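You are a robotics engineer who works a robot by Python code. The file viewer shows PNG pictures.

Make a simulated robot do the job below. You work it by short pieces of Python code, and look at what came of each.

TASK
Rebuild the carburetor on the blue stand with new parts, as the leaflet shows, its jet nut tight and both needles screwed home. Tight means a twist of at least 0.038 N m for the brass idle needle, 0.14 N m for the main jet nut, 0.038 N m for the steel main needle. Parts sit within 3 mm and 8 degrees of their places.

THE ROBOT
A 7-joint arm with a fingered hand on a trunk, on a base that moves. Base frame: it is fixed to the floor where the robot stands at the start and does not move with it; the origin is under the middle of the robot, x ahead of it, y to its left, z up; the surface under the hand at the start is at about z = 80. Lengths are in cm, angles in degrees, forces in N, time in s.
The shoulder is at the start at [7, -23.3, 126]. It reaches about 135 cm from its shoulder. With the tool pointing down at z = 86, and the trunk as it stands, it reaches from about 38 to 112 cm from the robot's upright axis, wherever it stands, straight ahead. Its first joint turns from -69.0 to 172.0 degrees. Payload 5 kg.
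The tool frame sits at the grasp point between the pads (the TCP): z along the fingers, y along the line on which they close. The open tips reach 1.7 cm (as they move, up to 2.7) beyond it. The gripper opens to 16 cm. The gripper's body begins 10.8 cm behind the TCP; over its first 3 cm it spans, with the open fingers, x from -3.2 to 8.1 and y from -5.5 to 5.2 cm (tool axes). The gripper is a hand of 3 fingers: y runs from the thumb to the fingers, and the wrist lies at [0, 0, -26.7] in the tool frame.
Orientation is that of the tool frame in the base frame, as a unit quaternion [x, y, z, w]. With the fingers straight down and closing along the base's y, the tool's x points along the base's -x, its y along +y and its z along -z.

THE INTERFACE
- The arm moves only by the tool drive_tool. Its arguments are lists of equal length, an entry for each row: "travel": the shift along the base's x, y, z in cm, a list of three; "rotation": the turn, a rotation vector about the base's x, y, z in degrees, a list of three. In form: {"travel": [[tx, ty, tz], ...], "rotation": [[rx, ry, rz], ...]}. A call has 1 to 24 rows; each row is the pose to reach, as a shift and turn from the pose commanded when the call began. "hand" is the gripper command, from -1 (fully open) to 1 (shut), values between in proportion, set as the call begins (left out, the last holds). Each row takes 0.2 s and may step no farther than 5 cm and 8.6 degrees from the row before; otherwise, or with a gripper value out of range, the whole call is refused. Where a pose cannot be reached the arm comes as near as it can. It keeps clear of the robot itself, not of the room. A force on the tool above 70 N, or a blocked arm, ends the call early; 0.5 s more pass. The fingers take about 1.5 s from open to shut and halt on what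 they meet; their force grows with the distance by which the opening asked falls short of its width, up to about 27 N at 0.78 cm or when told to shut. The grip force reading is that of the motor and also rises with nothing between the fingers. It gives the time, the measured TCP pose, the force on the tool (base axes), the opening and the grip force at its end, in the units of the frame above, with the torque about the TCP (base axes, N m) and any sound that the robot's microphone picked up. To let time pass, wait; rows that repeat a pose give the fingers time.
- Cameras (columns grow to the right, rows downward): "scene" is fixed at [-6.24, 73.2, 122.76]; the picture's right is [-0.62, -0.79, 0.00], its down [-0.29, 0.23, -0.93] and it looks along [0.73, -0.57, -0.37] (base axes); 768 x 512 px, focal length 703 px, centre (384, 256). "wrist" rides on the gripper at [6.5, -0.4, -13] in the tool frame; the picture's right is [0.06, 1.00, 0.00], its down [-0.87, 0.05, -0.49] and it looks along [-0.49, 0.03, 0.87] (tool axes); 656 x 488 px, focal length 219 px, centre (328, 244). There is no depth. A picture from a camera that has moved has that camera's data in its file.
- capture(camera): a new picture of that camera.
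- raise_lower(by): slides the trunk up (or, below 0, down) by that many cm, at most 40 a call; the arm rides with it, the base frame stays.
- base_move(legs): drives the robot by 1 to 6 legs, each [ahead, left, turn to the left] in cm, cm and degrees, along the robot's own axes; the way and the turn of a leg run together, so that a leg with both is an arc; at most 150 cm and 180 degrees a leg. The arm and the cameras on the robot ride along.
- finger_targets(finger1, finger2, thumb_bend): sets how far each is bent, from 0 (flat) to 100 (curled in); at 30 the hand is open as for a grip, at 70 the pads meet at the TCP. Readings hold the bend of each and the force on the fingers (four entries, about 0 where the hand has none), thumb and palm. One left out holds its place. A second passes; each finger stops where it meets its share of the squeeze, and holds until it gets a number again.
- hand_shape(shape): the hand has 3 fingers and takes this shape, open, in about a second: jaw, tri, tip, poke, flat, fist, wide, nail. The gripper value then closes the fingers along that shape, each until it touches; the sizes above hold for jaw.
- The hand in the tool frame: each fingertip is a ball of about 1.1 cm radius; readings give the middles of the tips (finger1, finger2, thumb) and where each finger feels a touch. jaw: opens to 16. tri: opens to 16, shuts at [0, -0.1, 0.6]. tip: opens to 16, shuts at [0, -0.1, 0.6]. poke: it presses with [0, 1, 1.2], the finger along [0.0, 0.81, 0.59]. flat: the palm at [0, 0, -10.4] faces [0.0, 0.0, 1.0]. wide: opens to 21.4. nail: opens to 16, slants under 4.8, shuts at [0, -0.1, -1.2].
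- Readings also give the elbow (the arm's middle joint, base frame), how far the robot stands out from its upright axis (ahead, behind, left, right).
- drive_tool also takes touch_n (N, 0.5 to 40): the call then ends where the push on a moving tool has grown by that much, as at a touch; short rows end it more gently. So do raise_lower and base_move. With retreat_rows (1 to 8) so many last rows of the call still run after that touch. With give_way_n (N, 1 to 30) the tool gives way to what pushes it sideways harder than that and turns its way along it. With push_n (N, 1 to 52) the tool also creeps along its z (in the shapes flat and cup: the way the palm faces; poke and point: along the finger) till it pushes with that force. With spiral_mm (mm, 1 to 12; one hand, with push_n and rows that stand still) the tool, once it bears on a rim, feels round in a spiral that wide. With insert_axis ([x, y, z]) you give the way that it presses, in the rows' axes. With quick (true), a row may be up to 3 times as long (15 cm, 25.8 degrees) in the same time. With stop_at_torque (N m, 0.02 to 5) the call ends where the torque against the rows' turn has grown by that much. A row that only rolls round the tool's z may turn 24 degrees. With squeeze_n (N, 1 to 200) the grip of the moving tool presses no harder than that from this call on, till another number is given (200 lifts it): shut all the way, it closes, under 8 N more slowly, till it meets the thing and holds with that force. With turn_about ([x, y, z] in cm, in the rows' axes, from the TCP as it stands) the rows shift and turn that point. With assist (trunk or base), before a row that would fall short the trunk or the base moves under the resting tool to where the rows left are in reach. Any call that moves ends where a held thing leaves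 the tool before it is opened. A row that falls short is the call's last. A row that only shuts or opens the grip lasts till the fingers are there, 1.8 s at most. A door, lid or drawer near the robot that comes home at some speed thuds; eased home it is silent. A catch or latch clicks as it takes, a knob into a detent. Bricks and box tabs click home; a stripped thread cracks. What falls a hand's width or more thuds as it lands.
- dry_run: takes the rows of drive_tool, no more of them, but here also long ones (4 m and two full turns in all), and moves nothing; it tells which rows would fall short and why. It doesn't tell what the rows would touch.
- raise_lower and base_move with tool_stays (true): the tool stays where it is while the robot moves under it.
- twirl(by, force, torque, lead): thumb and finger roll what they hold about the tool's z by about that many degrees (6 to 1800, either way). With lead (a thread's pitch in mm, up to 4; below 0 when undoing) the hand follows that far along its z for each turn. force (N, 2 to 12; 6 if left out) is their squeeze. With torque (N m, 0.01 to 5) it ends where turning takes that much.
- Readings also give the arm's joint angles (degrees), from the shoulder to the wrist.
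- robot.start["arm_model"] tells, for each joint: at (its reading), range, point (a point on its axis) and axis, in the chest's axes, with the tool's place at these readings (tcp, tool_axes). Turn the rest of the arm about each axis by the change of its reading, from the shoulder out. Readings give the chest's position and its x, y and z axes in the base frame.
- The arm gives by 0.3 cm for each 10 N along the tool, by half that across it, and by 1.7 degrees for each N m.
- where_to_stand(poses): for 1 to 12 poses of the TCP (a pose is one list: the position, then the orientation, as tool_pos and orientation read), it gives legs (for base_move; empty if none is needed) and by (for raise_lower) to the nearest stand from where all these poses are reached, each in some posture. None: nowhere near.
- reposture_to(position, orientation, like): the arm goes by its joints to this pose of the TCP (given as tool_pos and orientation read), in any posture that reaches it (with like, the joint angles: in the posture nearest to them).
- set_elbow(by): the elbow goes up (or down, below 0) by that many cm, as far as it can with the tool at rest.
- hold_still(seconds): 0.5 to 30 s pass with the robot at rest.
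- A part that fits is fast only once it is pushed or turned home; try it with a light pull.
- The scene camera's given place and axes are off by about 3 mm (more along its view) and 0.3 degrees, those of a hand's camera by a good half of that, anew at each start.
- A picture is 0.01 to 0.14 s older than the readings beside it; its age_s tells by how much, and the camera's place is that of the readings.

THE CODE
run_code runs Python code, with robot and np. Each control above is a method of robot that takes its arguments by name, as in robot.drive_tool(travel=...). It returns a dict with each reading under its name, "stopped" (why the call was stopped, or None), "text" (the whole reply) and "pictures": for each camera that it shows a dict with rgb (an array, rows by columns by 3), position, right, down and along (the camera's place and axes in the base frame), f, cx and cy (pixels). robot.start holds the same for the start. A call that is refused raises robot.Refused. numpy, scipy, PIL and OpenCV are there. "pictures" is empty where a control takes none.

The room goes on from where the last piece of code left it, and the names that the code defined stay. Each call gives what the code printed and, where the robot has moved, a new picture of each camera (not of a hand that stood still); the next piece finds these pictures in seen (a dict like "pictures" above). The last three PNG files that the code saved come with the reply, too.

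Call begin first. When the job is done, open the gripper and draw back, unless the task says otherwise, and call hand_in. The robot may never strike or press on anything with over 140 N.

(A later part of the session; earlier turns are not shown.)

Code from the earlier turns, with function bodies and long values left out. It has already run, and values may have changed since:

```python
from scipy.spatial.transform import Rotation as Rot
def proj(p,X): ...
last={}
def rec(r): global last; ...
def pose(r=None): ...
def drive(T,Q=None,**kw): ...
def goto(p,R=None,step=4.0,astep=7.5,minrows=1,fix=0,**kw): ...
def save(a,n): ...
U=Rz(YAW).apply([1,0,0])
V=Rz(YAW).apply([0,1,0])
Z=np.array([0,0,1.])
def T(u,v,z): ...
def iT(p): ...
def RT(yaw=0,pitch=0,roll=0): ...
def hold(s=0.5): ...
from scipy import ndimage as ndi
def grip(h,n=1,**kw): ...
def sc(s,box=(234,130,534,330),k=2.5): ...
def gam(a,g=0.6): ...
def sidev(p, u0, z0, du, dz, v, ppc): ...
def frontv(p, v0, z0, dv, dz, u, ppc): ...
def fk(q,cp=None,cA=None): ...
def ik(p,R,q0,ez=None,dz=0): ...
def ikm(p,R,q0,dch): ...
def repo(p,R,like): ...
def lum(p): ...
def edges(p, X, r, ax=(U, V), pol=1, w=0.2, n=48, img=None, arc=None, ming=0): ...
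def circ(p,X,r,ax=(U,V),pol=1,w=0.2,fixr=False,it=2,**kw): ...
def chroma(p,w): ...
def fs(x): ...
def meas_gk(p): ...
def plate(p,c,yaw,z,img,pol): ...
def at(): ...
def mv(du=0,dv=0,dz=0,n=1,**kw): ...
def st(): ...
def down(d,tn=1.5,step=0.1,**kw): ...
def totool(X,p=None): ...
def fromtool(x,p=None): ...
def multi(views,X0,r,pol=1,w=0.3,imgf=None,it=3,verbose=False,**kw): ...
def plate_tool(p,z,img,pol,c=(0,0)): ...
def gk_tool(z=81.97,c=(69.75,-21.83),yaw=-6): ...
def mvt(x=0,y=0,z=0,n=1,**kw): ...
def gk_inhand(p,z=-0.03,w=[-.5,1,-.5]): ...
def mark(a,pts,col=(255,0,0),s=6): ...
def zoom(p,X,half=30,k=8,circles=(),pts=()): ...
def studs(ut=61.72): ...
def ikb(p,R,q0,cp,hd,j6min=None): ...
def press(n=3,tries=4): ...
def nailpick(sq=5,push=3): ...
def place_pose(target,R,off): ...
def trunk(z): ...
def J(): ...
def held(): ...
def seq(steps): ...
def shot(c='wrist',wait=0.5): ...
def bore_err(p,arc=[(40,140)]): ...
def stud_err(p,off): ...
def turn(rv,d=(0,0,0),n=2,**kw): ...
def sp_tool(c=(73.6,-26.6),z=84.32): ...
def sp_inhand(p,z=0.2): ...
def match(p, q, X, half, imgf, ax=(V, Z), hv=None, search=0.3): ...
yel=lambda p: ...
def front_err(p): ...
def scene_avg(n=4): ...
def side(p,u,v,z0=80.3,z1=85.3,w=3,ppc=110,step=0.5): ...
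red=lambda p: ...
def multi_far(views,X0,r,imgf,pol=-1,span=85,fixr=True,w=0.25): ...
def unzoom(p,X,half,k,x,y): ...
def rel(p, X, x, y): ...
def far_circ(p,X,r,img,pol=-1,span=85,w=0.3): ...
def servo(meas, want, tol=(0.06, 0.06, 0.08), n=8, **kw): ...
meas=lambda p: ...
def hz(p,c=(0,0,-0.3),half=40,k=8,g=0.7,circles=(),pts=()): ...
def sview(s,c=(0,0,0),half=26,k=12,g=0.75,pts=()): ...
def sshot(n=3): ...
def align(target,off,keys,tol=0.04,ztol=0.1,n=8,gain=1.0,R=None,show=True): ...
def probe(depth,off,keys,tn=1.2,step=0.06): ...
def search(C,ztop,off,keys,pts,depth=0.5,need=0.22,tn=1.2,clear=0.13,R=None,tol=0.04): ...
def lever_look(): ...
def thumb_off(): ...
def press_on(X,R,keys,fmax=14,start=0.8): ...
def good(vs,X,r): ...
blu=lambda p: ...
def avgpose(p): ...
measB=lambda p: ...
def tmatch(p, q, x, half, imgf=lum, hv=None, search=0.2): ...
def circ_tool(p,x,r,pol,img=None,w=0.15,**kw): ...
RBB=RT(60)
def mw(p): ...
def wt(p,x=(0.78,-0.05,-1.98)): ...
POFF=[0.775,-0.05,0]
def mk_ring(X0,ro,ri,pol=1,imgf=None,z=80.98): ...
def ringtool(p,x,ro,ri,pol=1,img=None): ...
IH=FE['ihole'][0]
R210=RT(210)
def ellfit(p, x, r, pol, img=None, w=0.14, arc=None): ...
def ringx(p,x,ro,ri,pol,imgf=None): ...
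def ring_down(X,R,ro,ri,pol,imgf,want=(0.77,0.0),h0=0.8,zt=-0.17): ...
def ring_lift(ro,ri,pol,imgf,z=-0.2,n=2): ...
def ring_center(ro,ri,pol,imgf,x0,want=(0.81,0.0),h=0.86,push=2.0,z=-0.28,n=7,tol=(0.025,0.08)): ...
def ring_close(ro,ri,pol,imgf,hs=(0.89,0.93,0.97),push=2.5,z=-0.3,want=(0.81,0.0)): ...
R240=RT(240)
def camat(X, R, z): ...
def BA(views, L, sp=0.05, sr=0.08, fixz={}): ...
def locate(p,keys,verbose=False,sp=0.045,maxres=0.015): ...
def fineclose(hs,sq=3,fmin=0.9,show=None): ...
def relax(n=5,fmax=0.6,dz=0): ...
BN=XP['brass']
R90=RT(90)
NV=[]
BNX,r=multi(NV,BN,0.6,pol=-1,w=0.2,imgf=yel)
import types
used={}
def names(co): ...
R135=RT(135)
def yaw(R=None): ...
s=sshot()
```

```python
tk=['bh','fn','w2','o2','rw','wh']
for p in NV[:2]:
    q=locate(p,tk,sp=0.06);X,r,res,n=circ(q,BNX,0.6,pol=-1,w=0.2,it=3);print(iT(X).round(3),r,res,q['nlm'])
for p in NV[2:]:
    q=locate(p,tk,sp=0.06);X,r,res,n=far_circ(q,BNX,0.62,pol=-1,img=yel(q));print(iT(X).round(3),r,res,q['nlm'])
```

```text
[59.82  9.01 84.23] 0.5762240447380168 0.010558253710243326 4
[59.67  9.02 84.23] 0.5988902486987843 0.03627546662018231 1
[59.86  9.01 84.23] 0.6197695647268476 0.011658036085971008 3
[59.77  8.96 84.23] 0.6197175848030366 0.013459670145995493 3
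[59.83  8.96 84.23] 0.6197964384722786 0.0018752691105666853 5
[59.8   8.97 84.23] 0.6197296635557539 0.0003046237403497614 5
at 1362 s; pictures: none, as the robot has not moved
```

```python
BNX=T(59.81,8.97,84.23)
def mhead(X0,r,imgf,keys_):
    def m(p):
        q=locate(p,keys_);X,rr,res,n=far_circ(q,X0,r,pol=-1,img=imgf(q));print('    head',iT(X).round(3),round(res,3),q['nlm'])
        return X,q
    return m
def servo2(m,want,tol=(0.03,0.06,0.07),n=7,R=None):
    for i in range(n):
        X,q=m(shot());e=totool(X,q)-np.array(want);print('  e',e.round(3))
        if (np.abs(e)<np.array(tol)).all() or i==n-1: break
        d=iT(q['tool'][1].apply(e))
        rv=(0,0,0) if R is None else iT((R*q['tool'][1].inv()).as_rotvec(degrees=True))
        if R is not None and np.linalg.norm(rv)<0.4: rv=(0,0,0)
        r=turn(rv,d,n=max(1,int(np.linalg.norm(d)/0.3)),**({'touch_n':2} if d[2]<-0.1 else {}))
        if r['stopped']: print(r['stopped']);break
    return q,e
grip(0.84,n=2)
mb=mhead(BNX,0.62,yel,tk)
q,e=servo2(mb,[0.78,0,0.3],tol=(0.08,0.08,0.2),n=3,R=R135)
q,e=servo2(mb,[0.78,0,-0.5],R=R135);st()
sh=lambda p:hz(p,(0.8,0,-0.3),20,8,circles=[((0.78,0,-0.5),0.6)])
ims=fineclose([0.9,0.93,0.94,0.95,0.96,0.97],sq=4,show=sh)
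save(np.hstack(ims),'a.png')
```

```text
head [59.81  8.98 84.23] 0.001 5
  e [-0.11  0.02  0.52]
    head [59.78  9.01 84.23] 0.001 5
  e [-0.03  0.05 -0.04]
    head [59.78  9.   84.23] 0.001 5
  e [-0.03  0.05  0.76]
    head [59.78  8.99 84.23] 0.014 5
  e [ 0.1  -0.04 -0.02]
    head [59.78  8.99 84.23] 0.003 5
  e [-0.08  0.02  0.05]
    head [59.77  8.97 84.23] 0.007 5
  e [0.   0.   0.04]
at [59.05  9.48 83.83] F [-0.28  0.19 -0.12] T [-0.    0.01  0.01] gap 1.23 ff [0.1, 0.0, 0.0, 0.1, 0.0, 0.0] tips [[1.55, 1.62, -1.22], [-1.5, 1.67, -1.1], [-0.02, -1.89, -1.28]] 
0.9 at [59.06  9.47 83.84] F [0.37 0.52 0.13] T [-0.04  0.01  0.03] gap 0.78 ff [0.0, 0.1, 0.1, 0.1, 0.0, 0.0] tips [[1.56, 1.48, -1.17], [-1.63, 1.47, -1.16], [0.0, -1.66, -1.28]] 
0.93 at [59.06  9.47 83.83] F [-0.   -0.05 -0.15] T [0.03 0.01 0.  ] gap 0.7 ff [1.6, 0.1, 0.0, 0.1, 1.6, 0.0] tips [[1.53, 1.35, -1.17], [-1.49, 1.28, -1.35], [0.07, -1.39, -1.38]] {'touch': [[0.91, 0.73, -0.17], None, [0.69, -0.62, -0.22]]}
at 1371 s; pictures: scene, wrist, a.png
```

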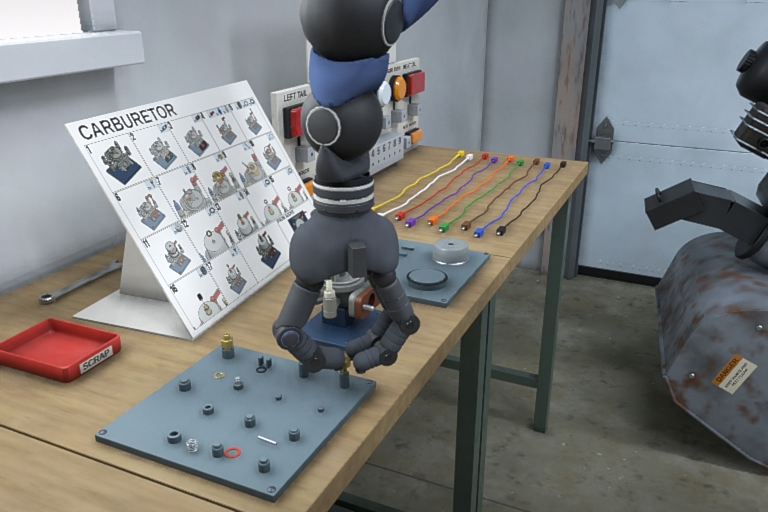

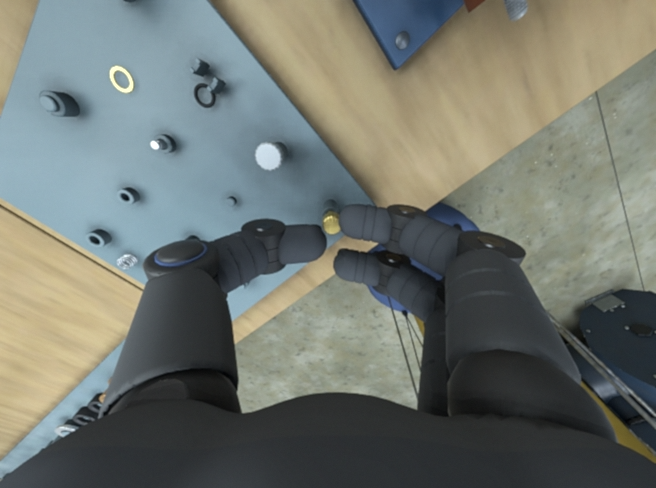

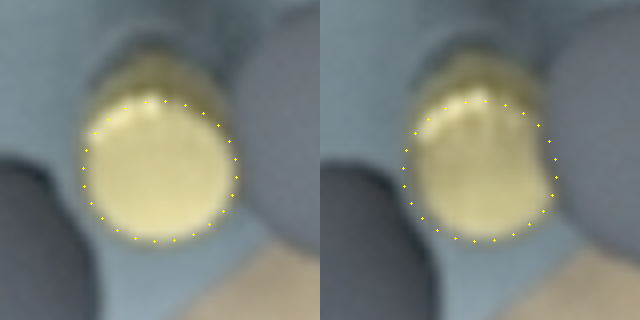

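```python
grip(1.0,n=3,squeeze_n=4);hold(1);st()
ims=[sh(shot())]
for k in range(4):
    r=drive([Z*0.08*(i+1) for i in range(7)]);p=shot();print(r['stopped']);st()
    ims.append(hz(p,(0.8,0,0.3),20,8,circles=[((0.78,0,-0.5),0.6)]))
    if r['stopped']: break
save(np.hstack(ims),'a.png')
s=sshot();save(gam(zoom(s,BN+Z*0.5,30,12),0.8),'b.png')
```

```text
at [59.06  9.47 83.83] F [ 0.09  0.04 -0.04] T [-0.    0.01  0.02] gap 0.7 ff [1.5, 0.0, 0.0, 0.1, 1.5, 0.1] tips [[1.53, 1.35, -1.17], [-1.49, 1.28, -1.35], [0.07, -1.39, -1.38]] {'touch': [[0.92, 0.75, -0.19], None, [0.69, -0.54, -0.31]]}
None
at [59.29  9.62 84.18] F [-0.02  0.29 -0.55] T [0.01 0.   0.03] gap 0.7 ff [1.7, 0.0, 0.0, 0.0, 1.6, 0.0] tips [[1.53, 1.35, -1.17], [-1.49, 1.28, -1.35], [0.07, -1.39, -1.38]] {'touch': [[0.9, 0.68, -0.21], None, [0.72, -0.52, -0.3]]}
None
at [59.23  9.61 84.82] F [-0.11  0.22 -0.62] T [ 0.01 -0.07 -0.02] gap 0.65 ff [1.8, 0.0, 0.1, 0.0, 1.8, 0.0] tips [[1.53, 1.35, -1.17], [-1.49, 1.28, -1.35], [0.07, -1.39, -1.38]] {'touch': [[0.88, 0.72, -0.23], None, [0.66, -0.68, -0.23]]}
None
at [59.19  9.51 85.43] F [ 0.12 -0.14  0.  ] T [-0.04  0.03  0.01] gap 0.61 ff [2.1, 0.0, 0.1, 0.0, 2.1, 0.0] tips [[1.53, 1.35, -1.17], [-1.49, 1.28, -1.35], [-0.07, -1.37, -1.18]] {'touch': [[0.87, 0.7, -0.15], None, [0.69, -0.54, -0.18]]}
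None
at [59.08  9.56 85.99] F [ 0.11  0.19 -0.41] T [ 0.01  0.   -0.01] gap 0.61 ff [2.1, 0.0, 0.0, 0.0, 2.1, 0.1] tips [[1.53, 1.35, -1.17], [-1.49, 1.28, -1.35], [-0.07, -1.37, -1.18]] {'touch': [[0.88, 0.65, -0.23], None, [0.66, -0.59, -0.23]]}
at 1382 s; pictures: scene, wrist, a.png, b.png
```

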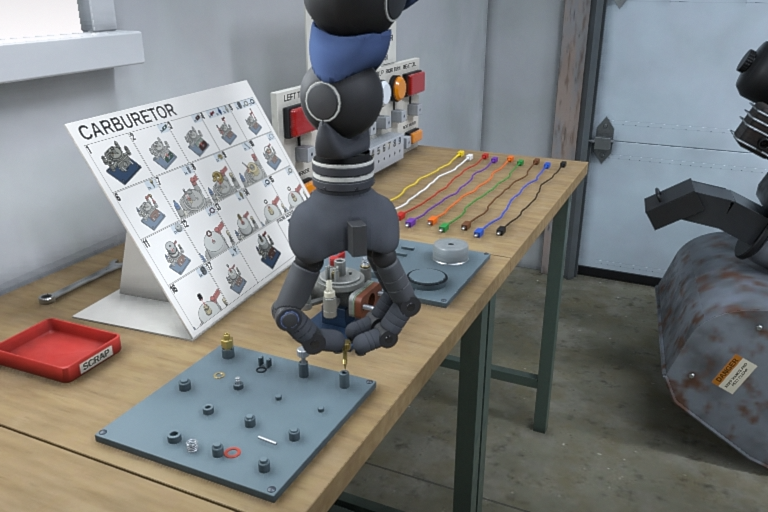

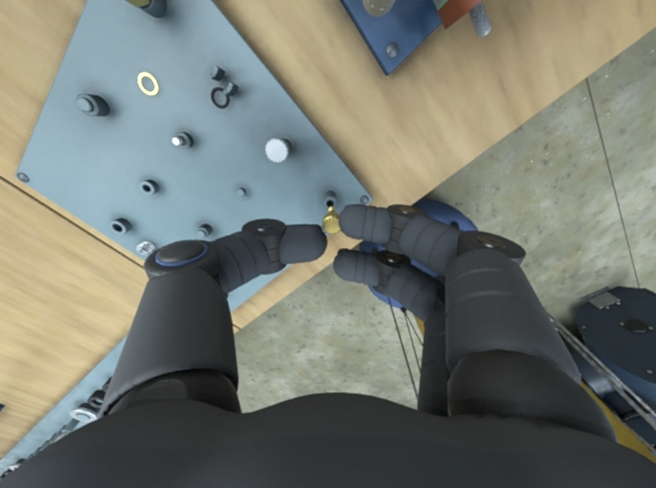

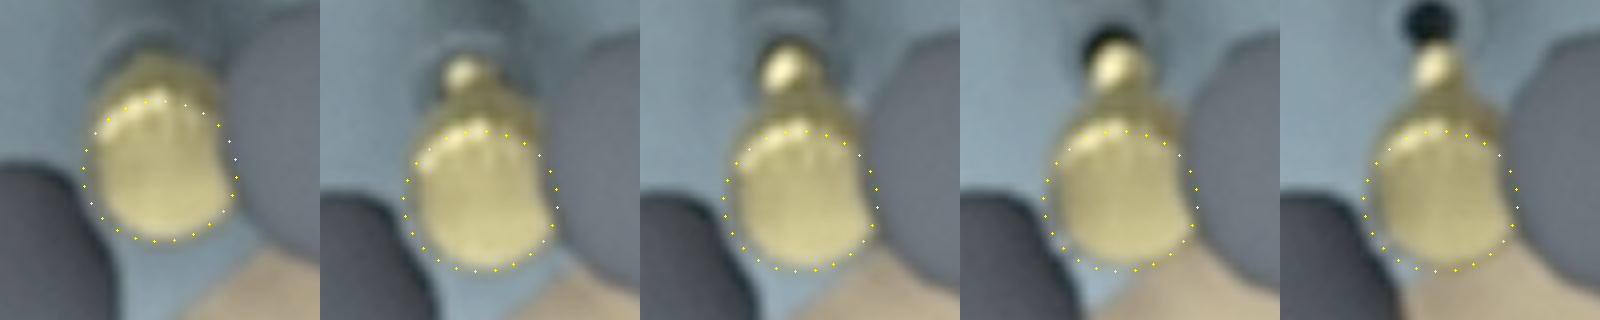

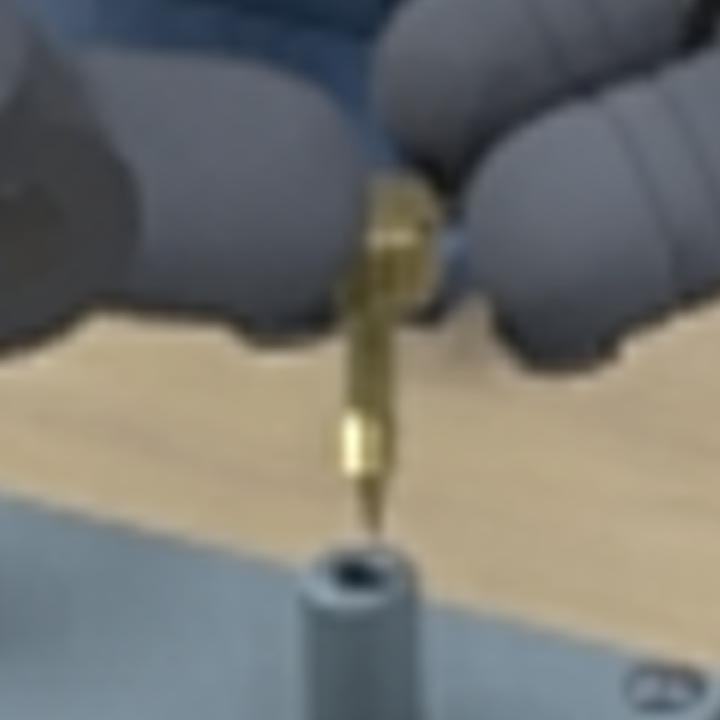

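```python
NOFF=[0.79,0.04,0.0]
mv(dz=1.5,n=4)
IV=[]
for y_ in (120,210):
    R_=RT(y_);goto(place_pose(T(62,17,86.8),R_,NOFF),R_,step=1.2,astep=3);hold(0.5)
    s=sshot();p=shot();IV.append((s,p,pose()))
    st()
ims=[]
for s,p,(tp,tR) in IV:
    pts=[tp+tR.apply([0.79,0.04,z_]) for z_ in (0.19,1.0,2.0,3.0)]
    ims.append(gam(zoom(s,pts[1]-Z*0.3,22,14,pts=pts),0.8))
p=IV[-1][1]
ims.append(hz(p,(0.8,0,0.5),22,14,circles=[((0.79,0.04,-0.46),0.6),((0.79,0.04,1.4),0.25),((0.79,0.04,2.1),0.25)]))
save(np.hstack(ims),'a.png')
```

```text
at [61.69 17.65 86.86] F [ 0.1  -0.26 -0.33] T [ 0.02 -0.04  0.  ] gap 0.61 ff [2.0, 0.1, 0.1, 0.0, 2.0, 0.1] tips [[1.53, 1.35, -1.17], [-1.49, 1.28, -1.35], [-0.07, -1.37, -1.18]] {'touch': [[0.9, 0.66, -0.16], None, [0.66, -0.56, -0.27]]}
at [61.12 16.72 86.8 ] F [0.27 0.09 0.07] T [0.01 0.02 0.01] gap 0.45 ff [2.3, 0.0, 0.0, 0.0, 2.4, 0.1] tips [[1.52, 1.4, -1.07], [-1.49, 1.22, -1.39], [0.01, -1.36, -1.37]] {'touch': [[0.89, 0.69, -0.14], None, [0.66, -0.55, -0.22]]}
at 1396 s; pictures: scene, wrist, a.png
```

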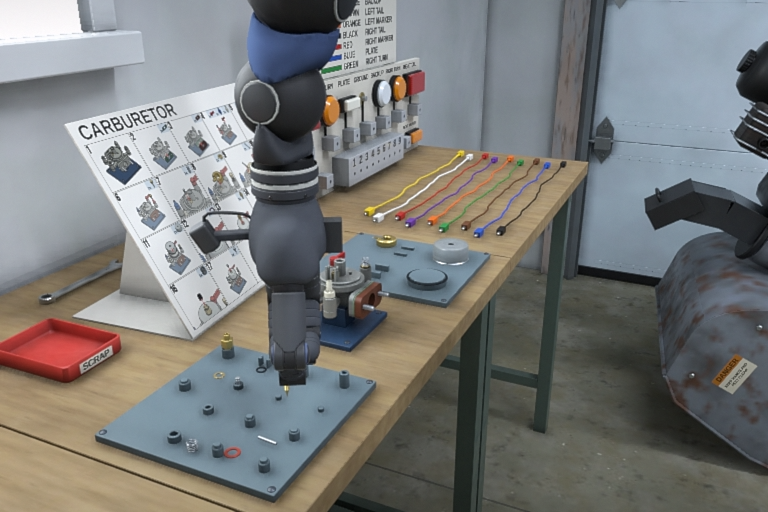

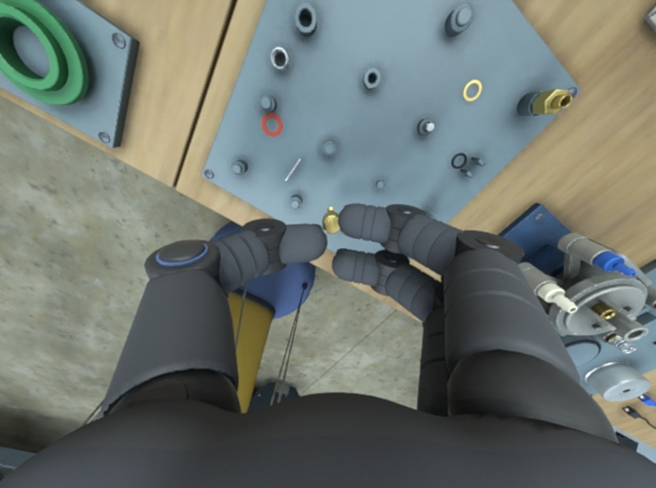

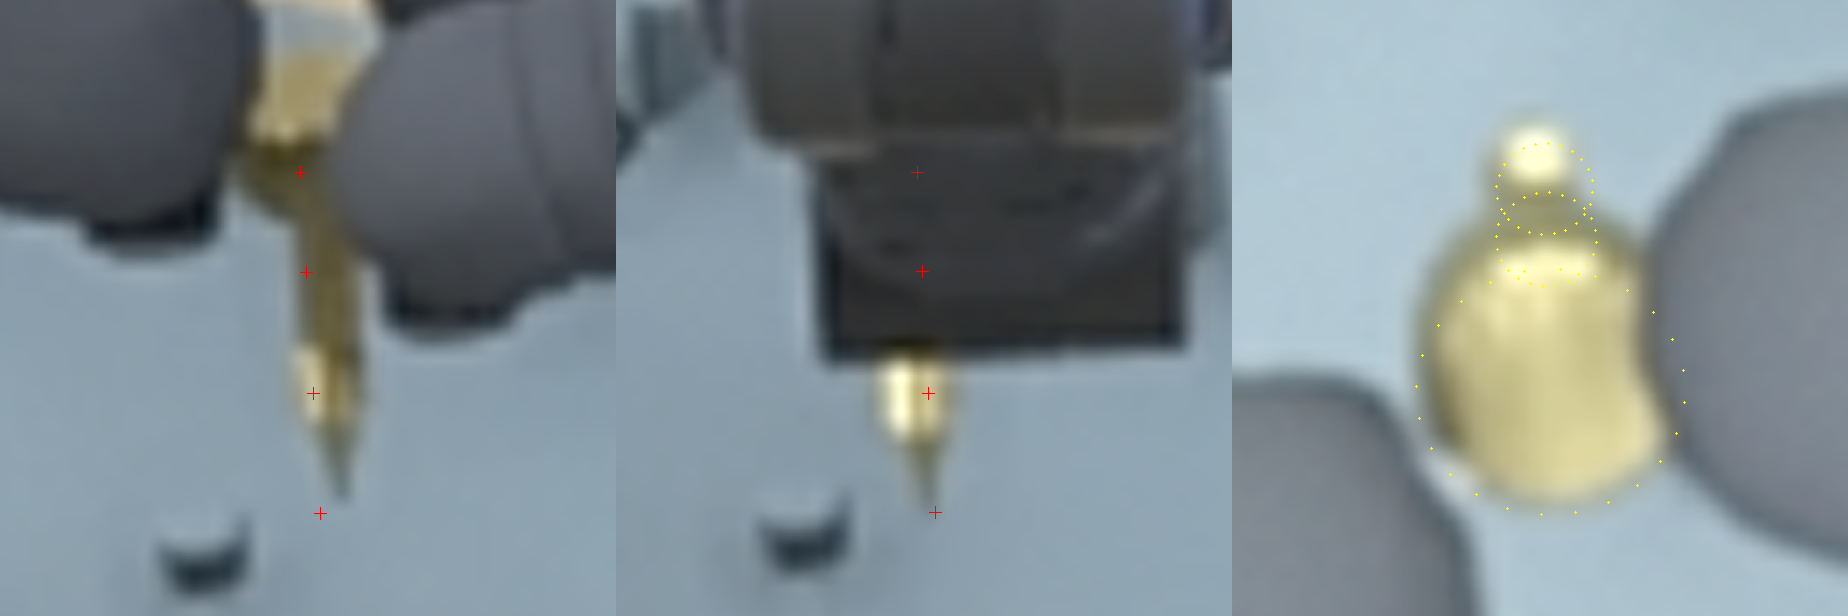

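```python
TIP=[0.83,0.0,2.9];R225=RT(225)
mv(dz=8.5,n=10)
r=goto(place_pose(IH+Z*4,R225,TIP),R225,step=1.2,astep=2.5);st();J()
r=goto(place_pose(IH+Z*1.5,R225,TIP),R225,step=0.5,touch_n=2)
keys=['tube','seat']
q,d=align(IH+Z*0.85,TIP,keys,tol=0.04,ztol=0.1,n=5,R=R225);st()
s=sshot()
cs=[((0.83,0.03,-0.46),0.6),((0.83,0.0,2.3),0.25),(totool(IH+Z*0.6,q),0.53)]
save(np.hstack([hz(q,(0.8,0,1.5),22,12),hz(q,(0.8,0,1.5),22,12,circles=cs),gam(zoom(s,IH+Z*1.0,22,12),0.8)]),'a.png')
```

```text
at [ 66.08 -10.6   94.6 ] F [-0.41 -0.58 -0.5 ] T [ 0.   -0.01  0.03] gap 0.45 ff [2.3, 0.0, 0.0, 0.0, 2.3, 0.0] tips [[1.52, 1.4, -1.07], [-1.49, 1.22, -1.39], [0.01, -1.36, -1.37]] {'touch': [[0.88, 0.68, -0.22], None, [0.64, -0.57, -0.13]]}
J [122.0, 35.1, -129.1, 109.2, -63.4, 17.8, -155.3] chest z 124.13 elbow [ 40.44 -41.41 147.68] at [ 66.08 -10.6   94.6 ] None
  err [-0.019, -0.092, -0.535] 2
  err [-0.036, 0.052, -0.064] 2
  err [0.031, 0.013, 0.003] 2
at [ 66.16 -10.59  91.17] F [ 0.08  0.06 -0.22] T [0.03 0.03 0.  ] gap 0.45 ff [2.2, 0.0, 0.1, 0.1, 2.3, 0.1] tips [[1.52, 1.4, -1.07], [-1.49, 1.22, -1.39], [0.01, -1.36, -1.37]] {'touch': [[0.93, 0.74, -0.22], None, [0.67, -0.56, -0.17]]}
at 1408 s; pictures: scene, wrist, a.png
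```

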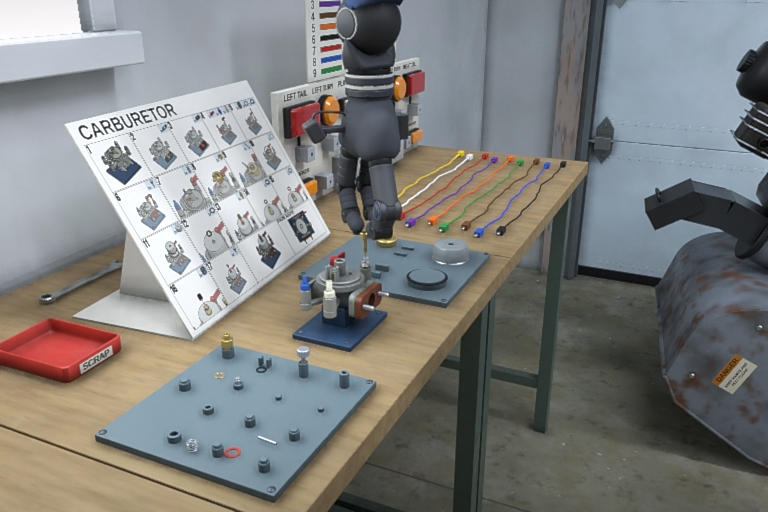

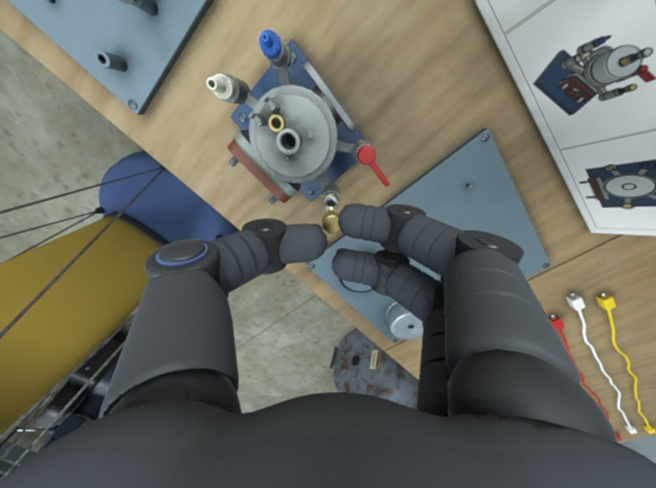

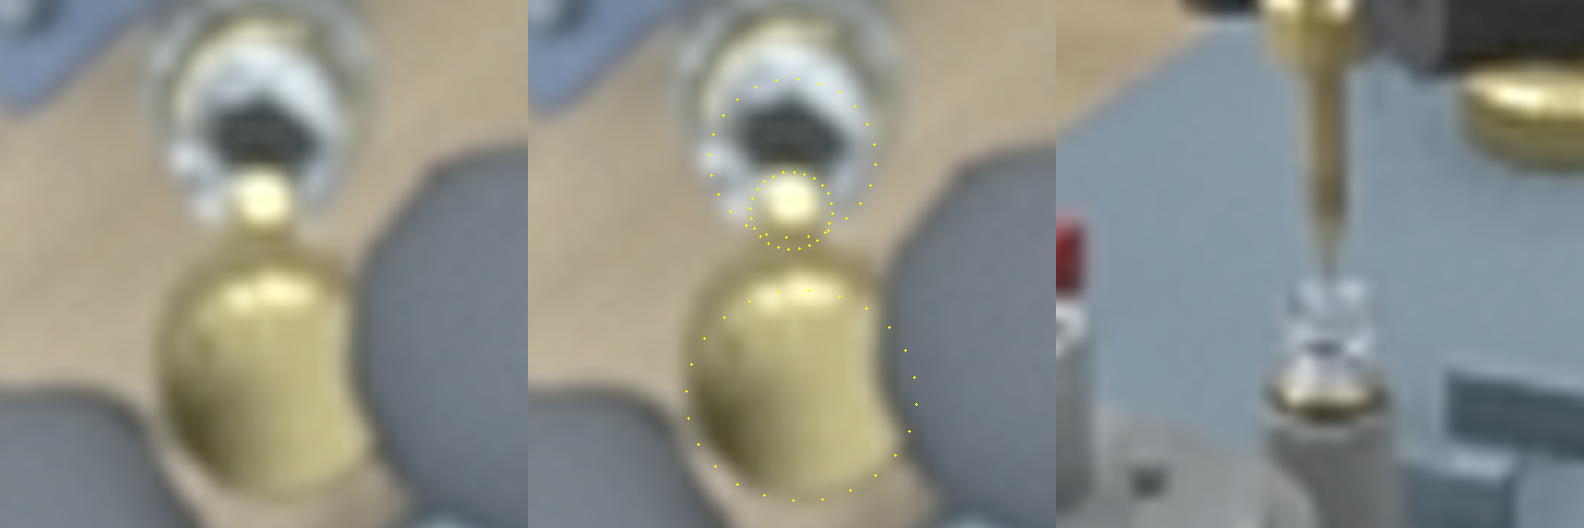

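```python
THR=[0.83,0.0,2.3]
q,X=probe(1.15,THR,keys,tn=1.0,step=0.07)
q,d=align(IH+Z*0.22,THR,keys,tol=0.035,ztol=0.1,n=4)
ims=[]
for k in range(3):
    q,X=probe(0.7,THR,keys,tn=1.2,step=0.05);st()
    s=sshot();ims.append(gam(zoom(s,IH+Z*1.0,22,12),0.8))
    if last['stopped'] or abs(last['mean force'][2])>0.8 or X[2]>87.4-0.7*k-0.35: break
ims.append(hz(q,(0.8,0,0.5),22,12))
save(np.hstack(ims),'a.png')
```

```text
probe free [66.574, -10.012, 87.744] F [ 0.32  0.43 -0.05] ff [2.3, 0.0, 0.1, 0.0, 2.4, 0.0]
  err [0.066, -0.008, -0.009] 2
  err [-0.069, 0.013, -0.047] 2
  err [0.006, -0.034, 0.013] 2
probe free [66.602, -10.008, 87.04] F [-0.39  0.23  0.03] ff [2.4, 0.1, 0.0, 0.0, 2.5, 0.0]
at [ 66.01 -10.6   89.37] F [-0.39  0.23  0.03] T [0.   0.02 0.  ] gap 0.45 ff [2.4, 0.1, 0.0, 0.0, 2.5, 0.0] tips [[1.52, 1.4, -1.07], [-1.49, 1.22, -1.39], [0.01, -1.36, -1.37]] {'touch': [[0.92, 0.71, -0.16], None, [0.6, -0.62, -0.31]]}
probe TOUCH [66.633, -10.033, 86.539] F [-1.48 -0.72 -0.33] ff [2.1, 0.1, 0.1, 0.0, 2.8, 0.1]
at [ 66.02 -10.6   88.88] F [-1.48 -0.72 -0.33] T [-0.   -0.02  0.04] gap 0.45 ff [2.1, 0.1, 0.1, 0.0, 2.8, 0.1] tips [[1.48, 1.28, -1.16], [-1.49, 1.22, -1.39], [0.01, -1.36, -1.37]] {'touch': [[0.95, 0.55, -0.25], None, [0.71, -0.59, -0.19]]}
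at 1423 s; pictures: scene, wrist, a.png
```

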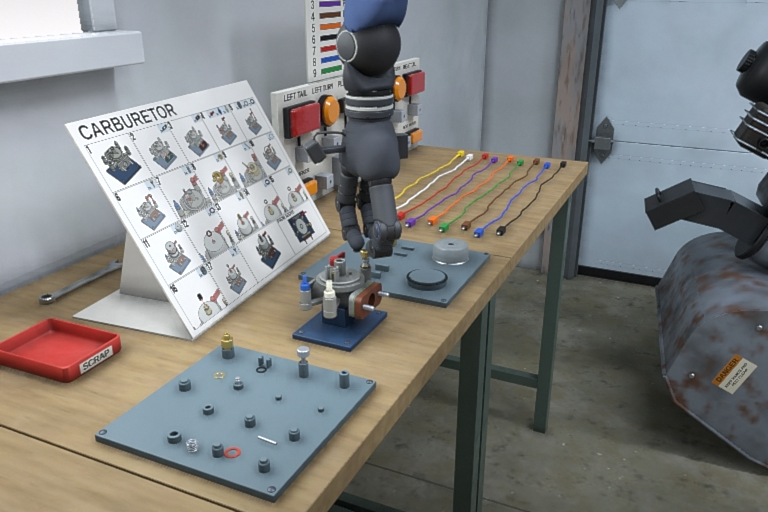

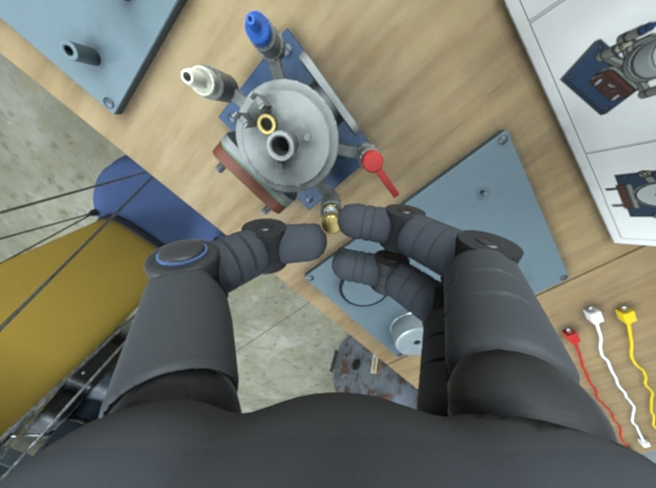

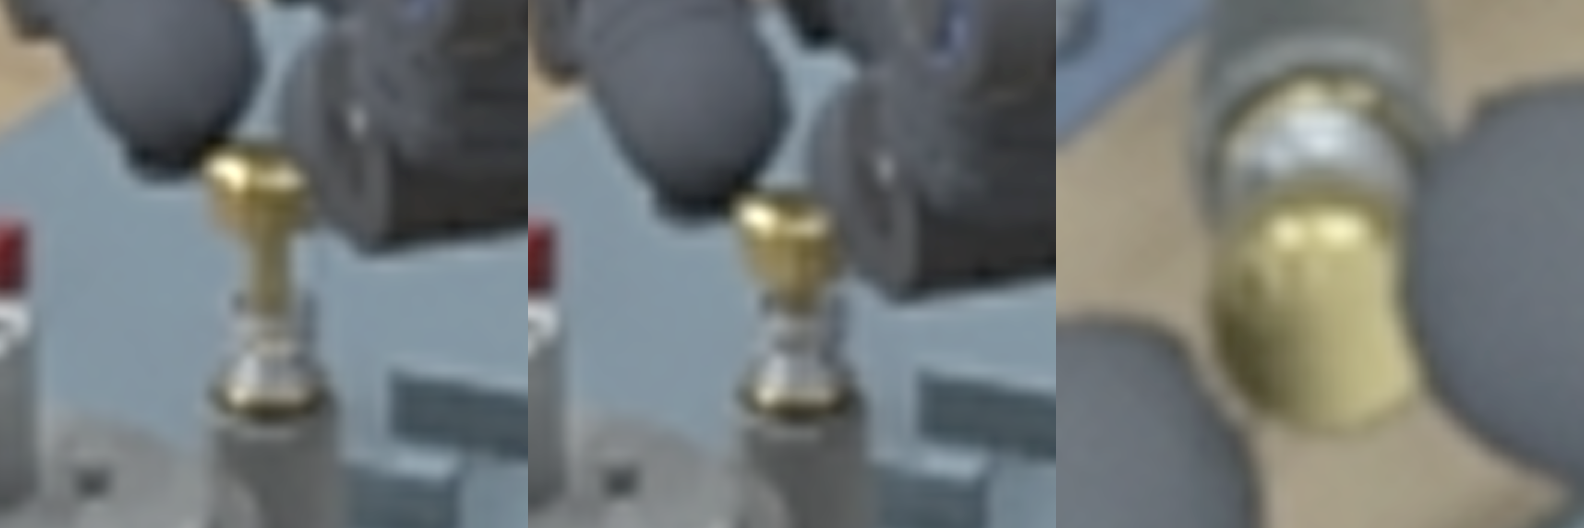

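```python
for k in range(4):
    relax(n=3)
    q,X=probe(0.4,THR,keys,tn=1.2,step=0.04);st()
    if last['mean force'][2]>0.7: break
s=sshot()
save(np.hstack([gam(zoom(s,IH+Z*1.0,22,12),0.8),hz(q,(0.8,0,0.5),22,12)]),'a.png')
```

```text
relax [-0.95 -0.2  -0.41] [2.2, 0.1, 0.1, 0.0, 2.6, 0.0]
   relax [-1.18 -0.34 -0.37] [2.1, 0.0, 0.0, 0.0, 2.8, 0.0]
   relax [1.09 0.18 0.14] [2.9, 0.0, 0.0, 0.0, 2.5, 0.1]
probe TOUCH [66.602, -10.067, 86.495] F [-1.38 -0.45 -1.24] ff [2.1, 0.0, 0.0, 0.0, 2.8, 0.0]
at [ 65.97 -10.63  88.84] F [-1.38 -0.45 -1.24] T [-0.03 -0.01  0.02] gap 0.44 ff [2.1, 0.0, 0.0, 0.0, 2.8, 0.0] tips [[1.39, 1.3, -1.15], [-1.49, 1.22, -1.39], [0.01, -1.36, -1.37]] {'touch': [[0.86, 0.58, -0.14], None, [0.73, -0.6, -0.16]]}
   relax [-1.45 -0.34 -1.32] [2.0, 0.0, 0.1, 0.0, 2.7, 0.0]
   relax [ 1.23 -0.58 -0.86] [3.5, 0.0, 0.0, 0.0, 1.8, 0.0]
   relax [-1.25 -0.29  1.  ] [2.4, 0.1, 0.1, 0.0, 3.5, 0.0]
probe TOUCH [66.552, -10.081, 86.456] F [0.74 2.02 0.95] ff [2.7, 0.0, 0.0, 0.0, 3.3, 0.1]
at [ 66.01 -10.68  88.71] F [0.74 2.02 0.95] T [ 0.01 -0.02 -0.01] gap 0.38 ff [2.7, 0.0, 0.0, 0.0, 3.3, 0.1] tips [[1.4, 1.44, -1.13], [-1.61, 1.16, -1.32], [0.01, -1.36, -1.37]] {'touch': [[0.95, 0.7, -0.1], None, [0.68, -0.61, -0.21]]}
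at 1433 s; pictures: scene, wrist, a.png
```

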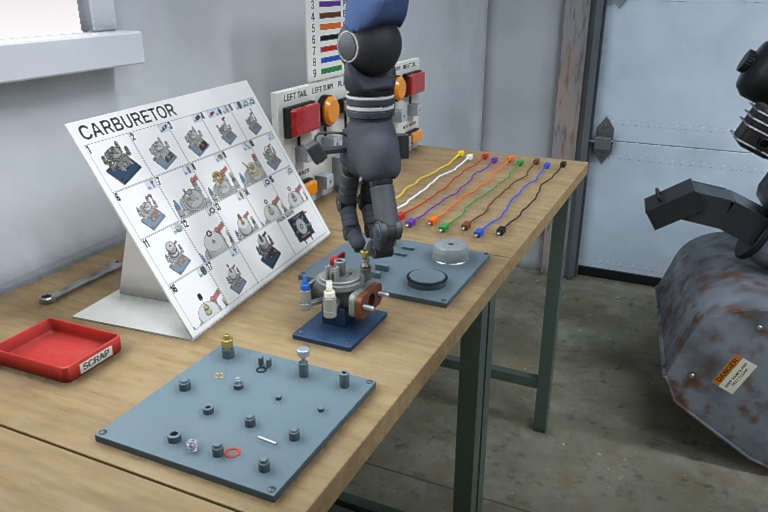

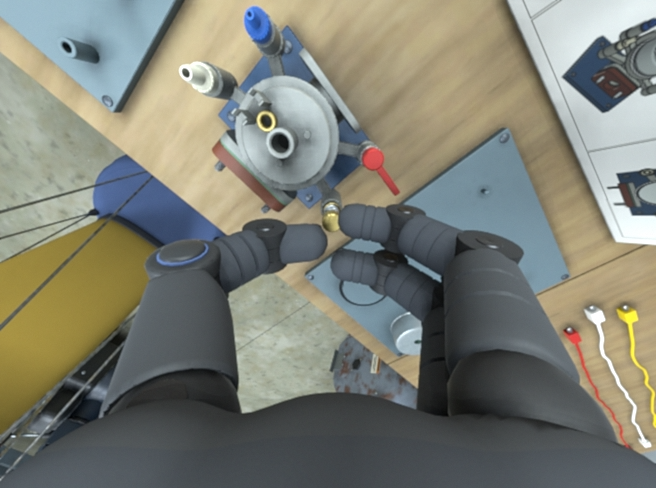

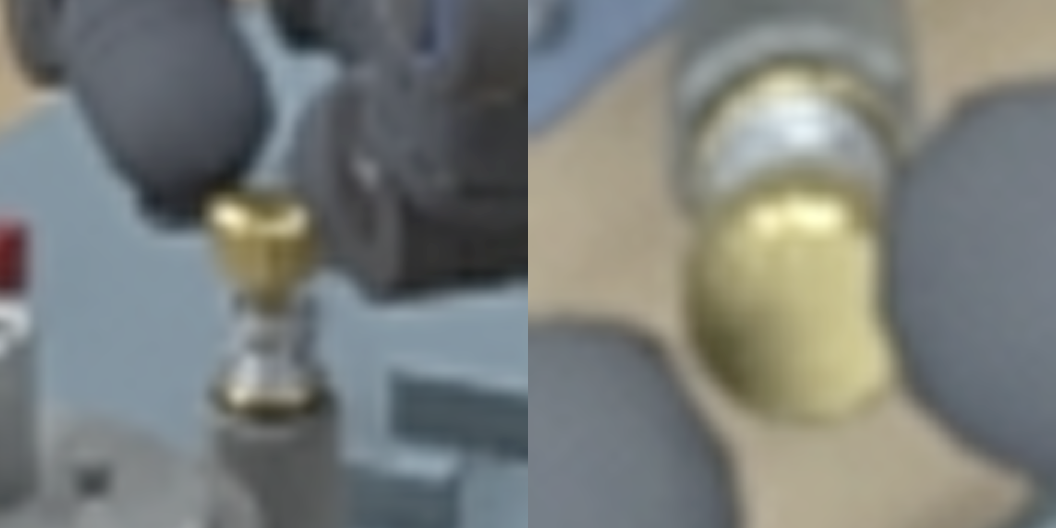

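```python
import time
def meanFT(n=10,off=(0.78,0.03,0)):
    F=[];Tq=[]
    for i in range(n):
        r=robot.hold_still(seconds=0.5);F.append(r['mean force']);Tq.append(r['torque'])
    rec(r);F=np.mean(F,0);Tm=np.mean(Tq,0);a_=pose()[1].apply(off)/100
    tz=Tm[2]-np.cross(a_,F)[2]
    return iT(F),round(tz,4),round(np.std(np.array(Tq)[:,2])/np.sqrt(n),4)
def stroke(deg,off=(0.78,0.03,0),pitch=0.1,step=6,**kw):
    n=int(np.ceil(abs(deg)/step));a_=pose()[1].apply(off)
    rot=[[0,0,deg*(i+1)/n] for i in range(n)];tr=[[0,0,pitch*deg/360*(i+1)/n] for i in range(n)]
    r=robot.drive_tool(travel=tr,rotation=rot,turn_about=[float(v_) for v_ in a_],**kw);rec(r)
    if r['stopped']: print('stopped:',r['stopped'])
    return r
print(meanFT(10))
q=locate(shot(),keys);print(totool(IH*[1,1,0]+Z*89.0,q))
r=stroke(-38,off=(0.86,0.02,0),step=4);st();print(yaw(),r.get('sound'))
print(meanFT(10))
q=locate(shot(),keys);print(totool(IH*[1,1,0]+Z*89.0,q))
s=sshot()
save(np.hstack([gam(zoom(s,IH+Z*1.0,22,12),0.8),hz(q,(0.8,0,0.5),22,12)]),'a.png')
```

```text
(array([-1.1 , -2.61, -0.15]), np.float64(0.0001), np.float64(0.0061))
[ 0.95  0.04 -0.23]
at [ 65.69 -10.13  88.7 ] F [-2.41  0.11  0.3 ] T [-0.   -0.04  0.03] gap 0.38 ff [2.6, 0.0, 0.0, 0.0, 3.0, 0.1] tips [[1.4, 1.44, -1.13], [-1.61, 1.16, -1.32], [0.08, -1.31, -1.25]] {'touch': [[0.97, 0.7, -0.19], None, [0.72, -0.53, -0.2]]}
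187.44150684059775 None
(array([-1.62, -0.09,  1.1 ]), np.float64(-0.0045), np.float64(0.0035))
[ 0.97  0.03 -0.24]
at 1447 s; pictures: scene, wrist, a.png
```

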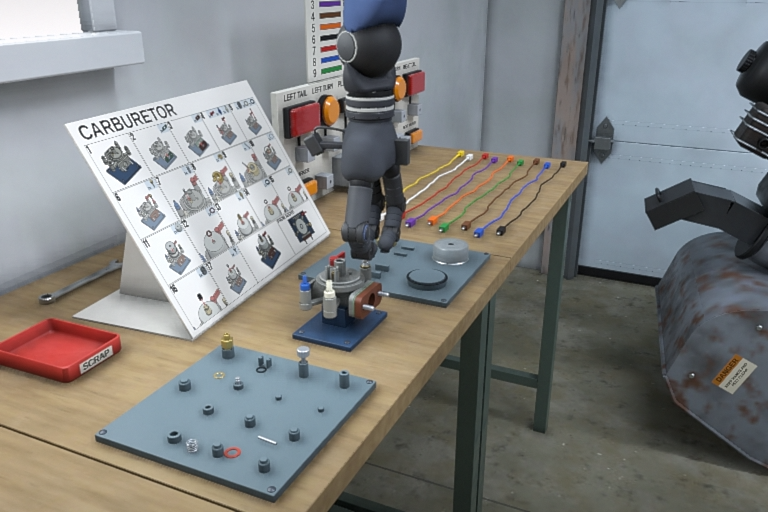

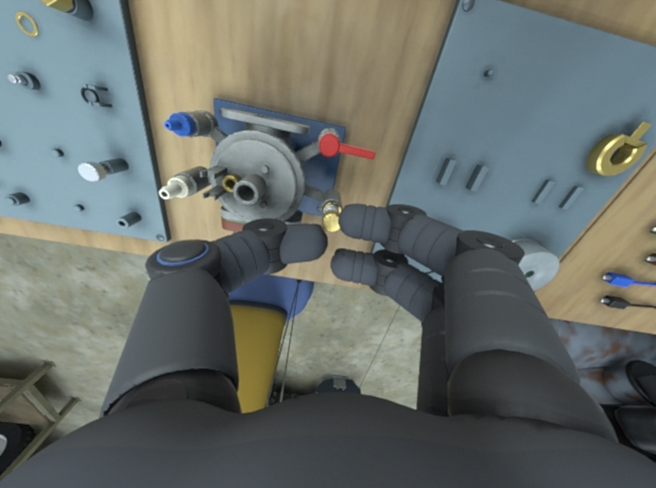

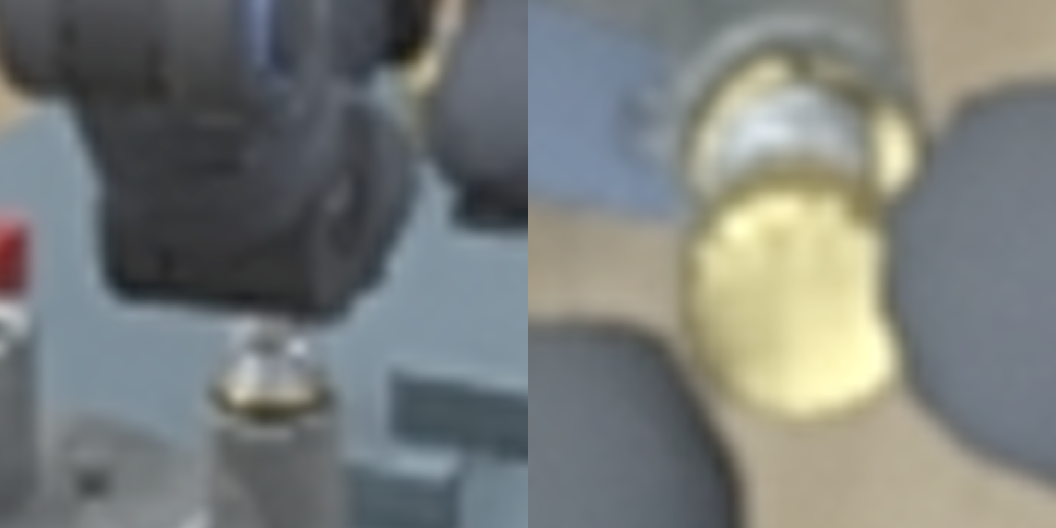

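```python
grip(0.8,n=3);st();mv(dz=3,n=5)
IAX=IH*[1,1,0]
goto(place_pose(IAX+Z*92.5,R135,POFF),R135,step=2)
SN0=sshot();p=shot();q=locate(p,['tube','seat','iboss'],verbose=True)
save(np.hstack([gam(zoom(SN0,IH+Z*1.0,22,12,circles=[(IAX+Z*89.3,0.6),(IAX+Z*88.65,0.6)]),0.8),zoom(q,IAX+Z*89,22,12,circles=[(IAX+Z*89.3,0.6)])]),'a.png')
```

```text
at [ 65.72 -10.19  88.72] F [-0.68  0.11  0.53] T [ 0.03 -0.01  0.02] gap 1.47 ff [0.0, 0.0, 0.1, 0.0, 0.1, 0.0] tips [[1.49, 1.86, -1.19], [-1.5, 1.77, -1.12], [0.03, -2.08, -1.27]] 
    tube [0.026, 0.014, 0.0] 0.408 0.028 37
    seat [-0.063, -0.011, 0.0] 0.249 0.023 31
    iboss [0.038, -0.009, 0.0] 0.742 0.03 33
at 1453 s; pictures: scene, wrist, a.png
```

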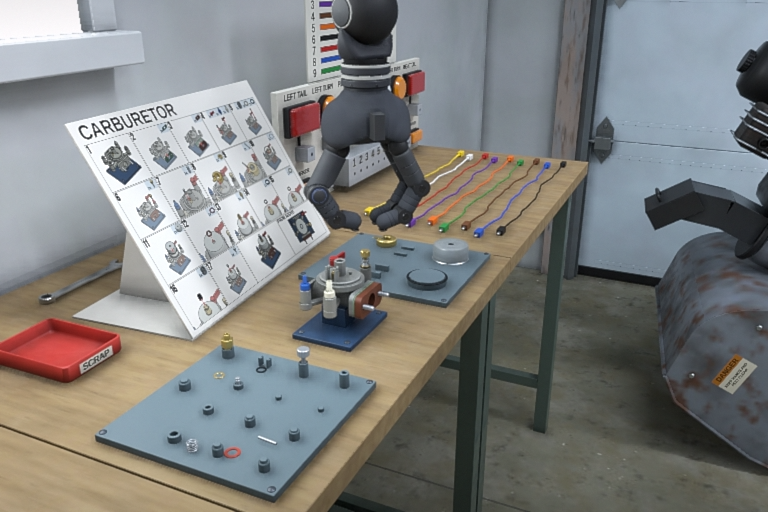

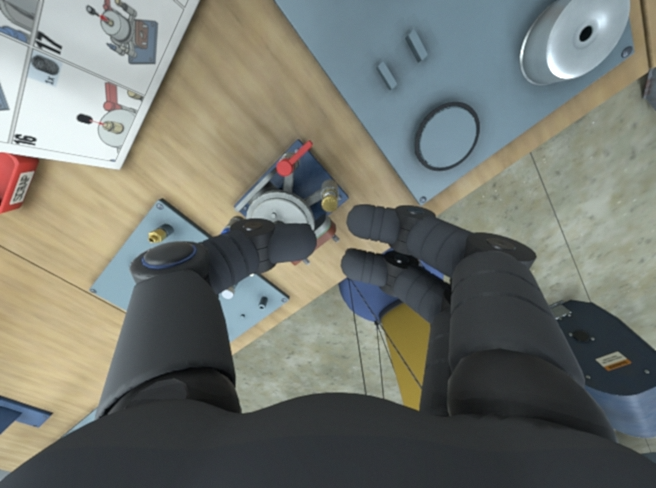

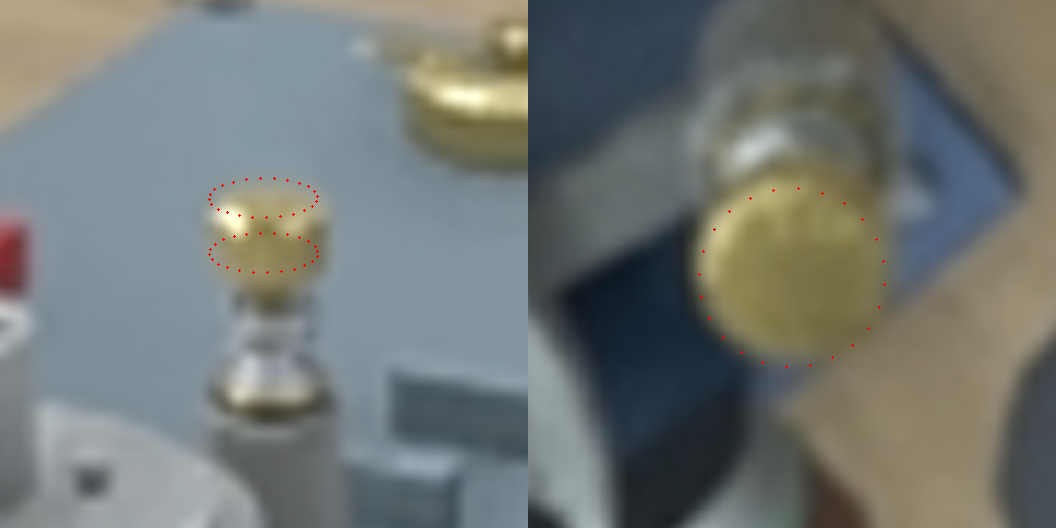

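```python
def yrow(s,X,half=5,rng=(-14,14)):
    c=proj(s,X);im=yel(s)
    ys=np.arange(rng[0],rng[1],0.25)+c[1];xs=np.arange(-half,half+.01,0.5)+c[0]
    return ys,ndi.map_coordinates(im,np.meshgrid(ys-.5,xs-.5,indexing='ij'),order=3).mean(1)
def tohead(AX,ztop,R,r,imgf,want=(0.78,0.02,-0.47),n=3,tol=(0.06,0.1,0.1),verbose=False):
    for i in range(n):
        p=avgpose(shot());X0=AX+Z*ztop
        X,rr,res,m_=far_circ(p,X0,r,pol=-1,img=imgf(p),w=0.2)
        good=res<0.025 and np.linalg.norm(X-X0)<0.22
        e=totool(X if good else X0,p)-np.array(want)
        if verbose: print('   head',iT(X-X0).round(2),round(res,3),good,'e',e.round(2))
        if (np.abs(e)<np.array(tol)).all() or i==n-1: break
        rv=iT((R*p['tool'][1].inv()).as_rotvec(degrees=True))
        if np.linalg.norm(rv)<0.5: rv=(0,0,0)
        turn(rv,iT(p['tool'][1].apply(e)),n=1)
    return e
R128=RT(128);ZT=89.2
grip(0.84,n=1)
goto(place_pose(IAX+Z*(ZT+1),R128,[0.78,0.02,-0.47]),R128,step=1)
goto(place_pose(IAX+Z*ZT,R128,[0.78,0.02,-0.47]),R128,step=0.2,touch_n=2)
e=tohead(IAX,ZT,R128,0.62,yel,n=4,verbose=True)
SS=[sshot()]
def cycle(AX,ztop,y0,y1,r=0.62,imgf=yel,sq=4,hopen=0.84,off=(0.78,0.02,0),pitch=0.1,zt=-0.47,nm=4,**kw):
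    e=tohead(AX,ztop,RT(y0),r,imgf,want=(off[0],off[1],zt))
    grip(1.0,n=3,squeeze_n=sq);f0=last['finger forces'];t0=last.get('touch')
    rr=stroke(y1-y0,off=off,pitch=pitch,**kw);snd=rr.get('sound');ya=yaw();stp=rr['stopped']
    F,tz,se=meanFT(nm,off)
    print('e',e.round(2),'ff',f0[0],f0[4],'->',last['finger forces'][0],last['finger forces'][4],'yaw',round(ya,1),'F',F,'Tz',tz,'+-',se,snd or '')
    grip(hopen,n=2)
    rr=stroke(y0-yaw(),off=off,pitch=0,step=8)
    return tz,stp
for k in range(4):
    tz,stp=cycle(IAX,ZT,128,50)
    if tz>0.02: break
SS.append(sshot())
save(np.hstack([gam(zoom(s,IH+Z*1.0,22,12,circles=[(IAX+Z*89.2,0.6)]),0.8) for s in SS]),'a.png')
```

```text
head [-0.05 -0.01  0.  ] 0.011 True e [ 0.01 -0.02  0.05]
e [ 0.   -0.    0.06] ff 3.5 2.1 -> 2.8 3.7 yaw 50.1 F [ 0.34 -0.28 -0.09] Tz 0.0091 +- 0.0054 
e [ 0.05  0.03 -0.08] ff 3.6 2.9 -> 2.6 5.2 yaw 49.5 F [3.02 0.53 1.16] Tz -0.0047 +- 0.0061 
e [-0.03 -0.    0.09] ff 3.6 3.0 -> 3.1 3.3 yaw 50.2 F [0.49 1.23 0.2 ] Tz -0.0015 +- 0.0075 
e [ 0.04 -0.08 -0.01] ff 2.4 3.2 -> 3.2 3.4 yaw 49.7 F [-0.2  -0.43  0.87] Tz 0.0114 +- 0.0041
at 1501 s; pictures: scene, wrist, a.png
```

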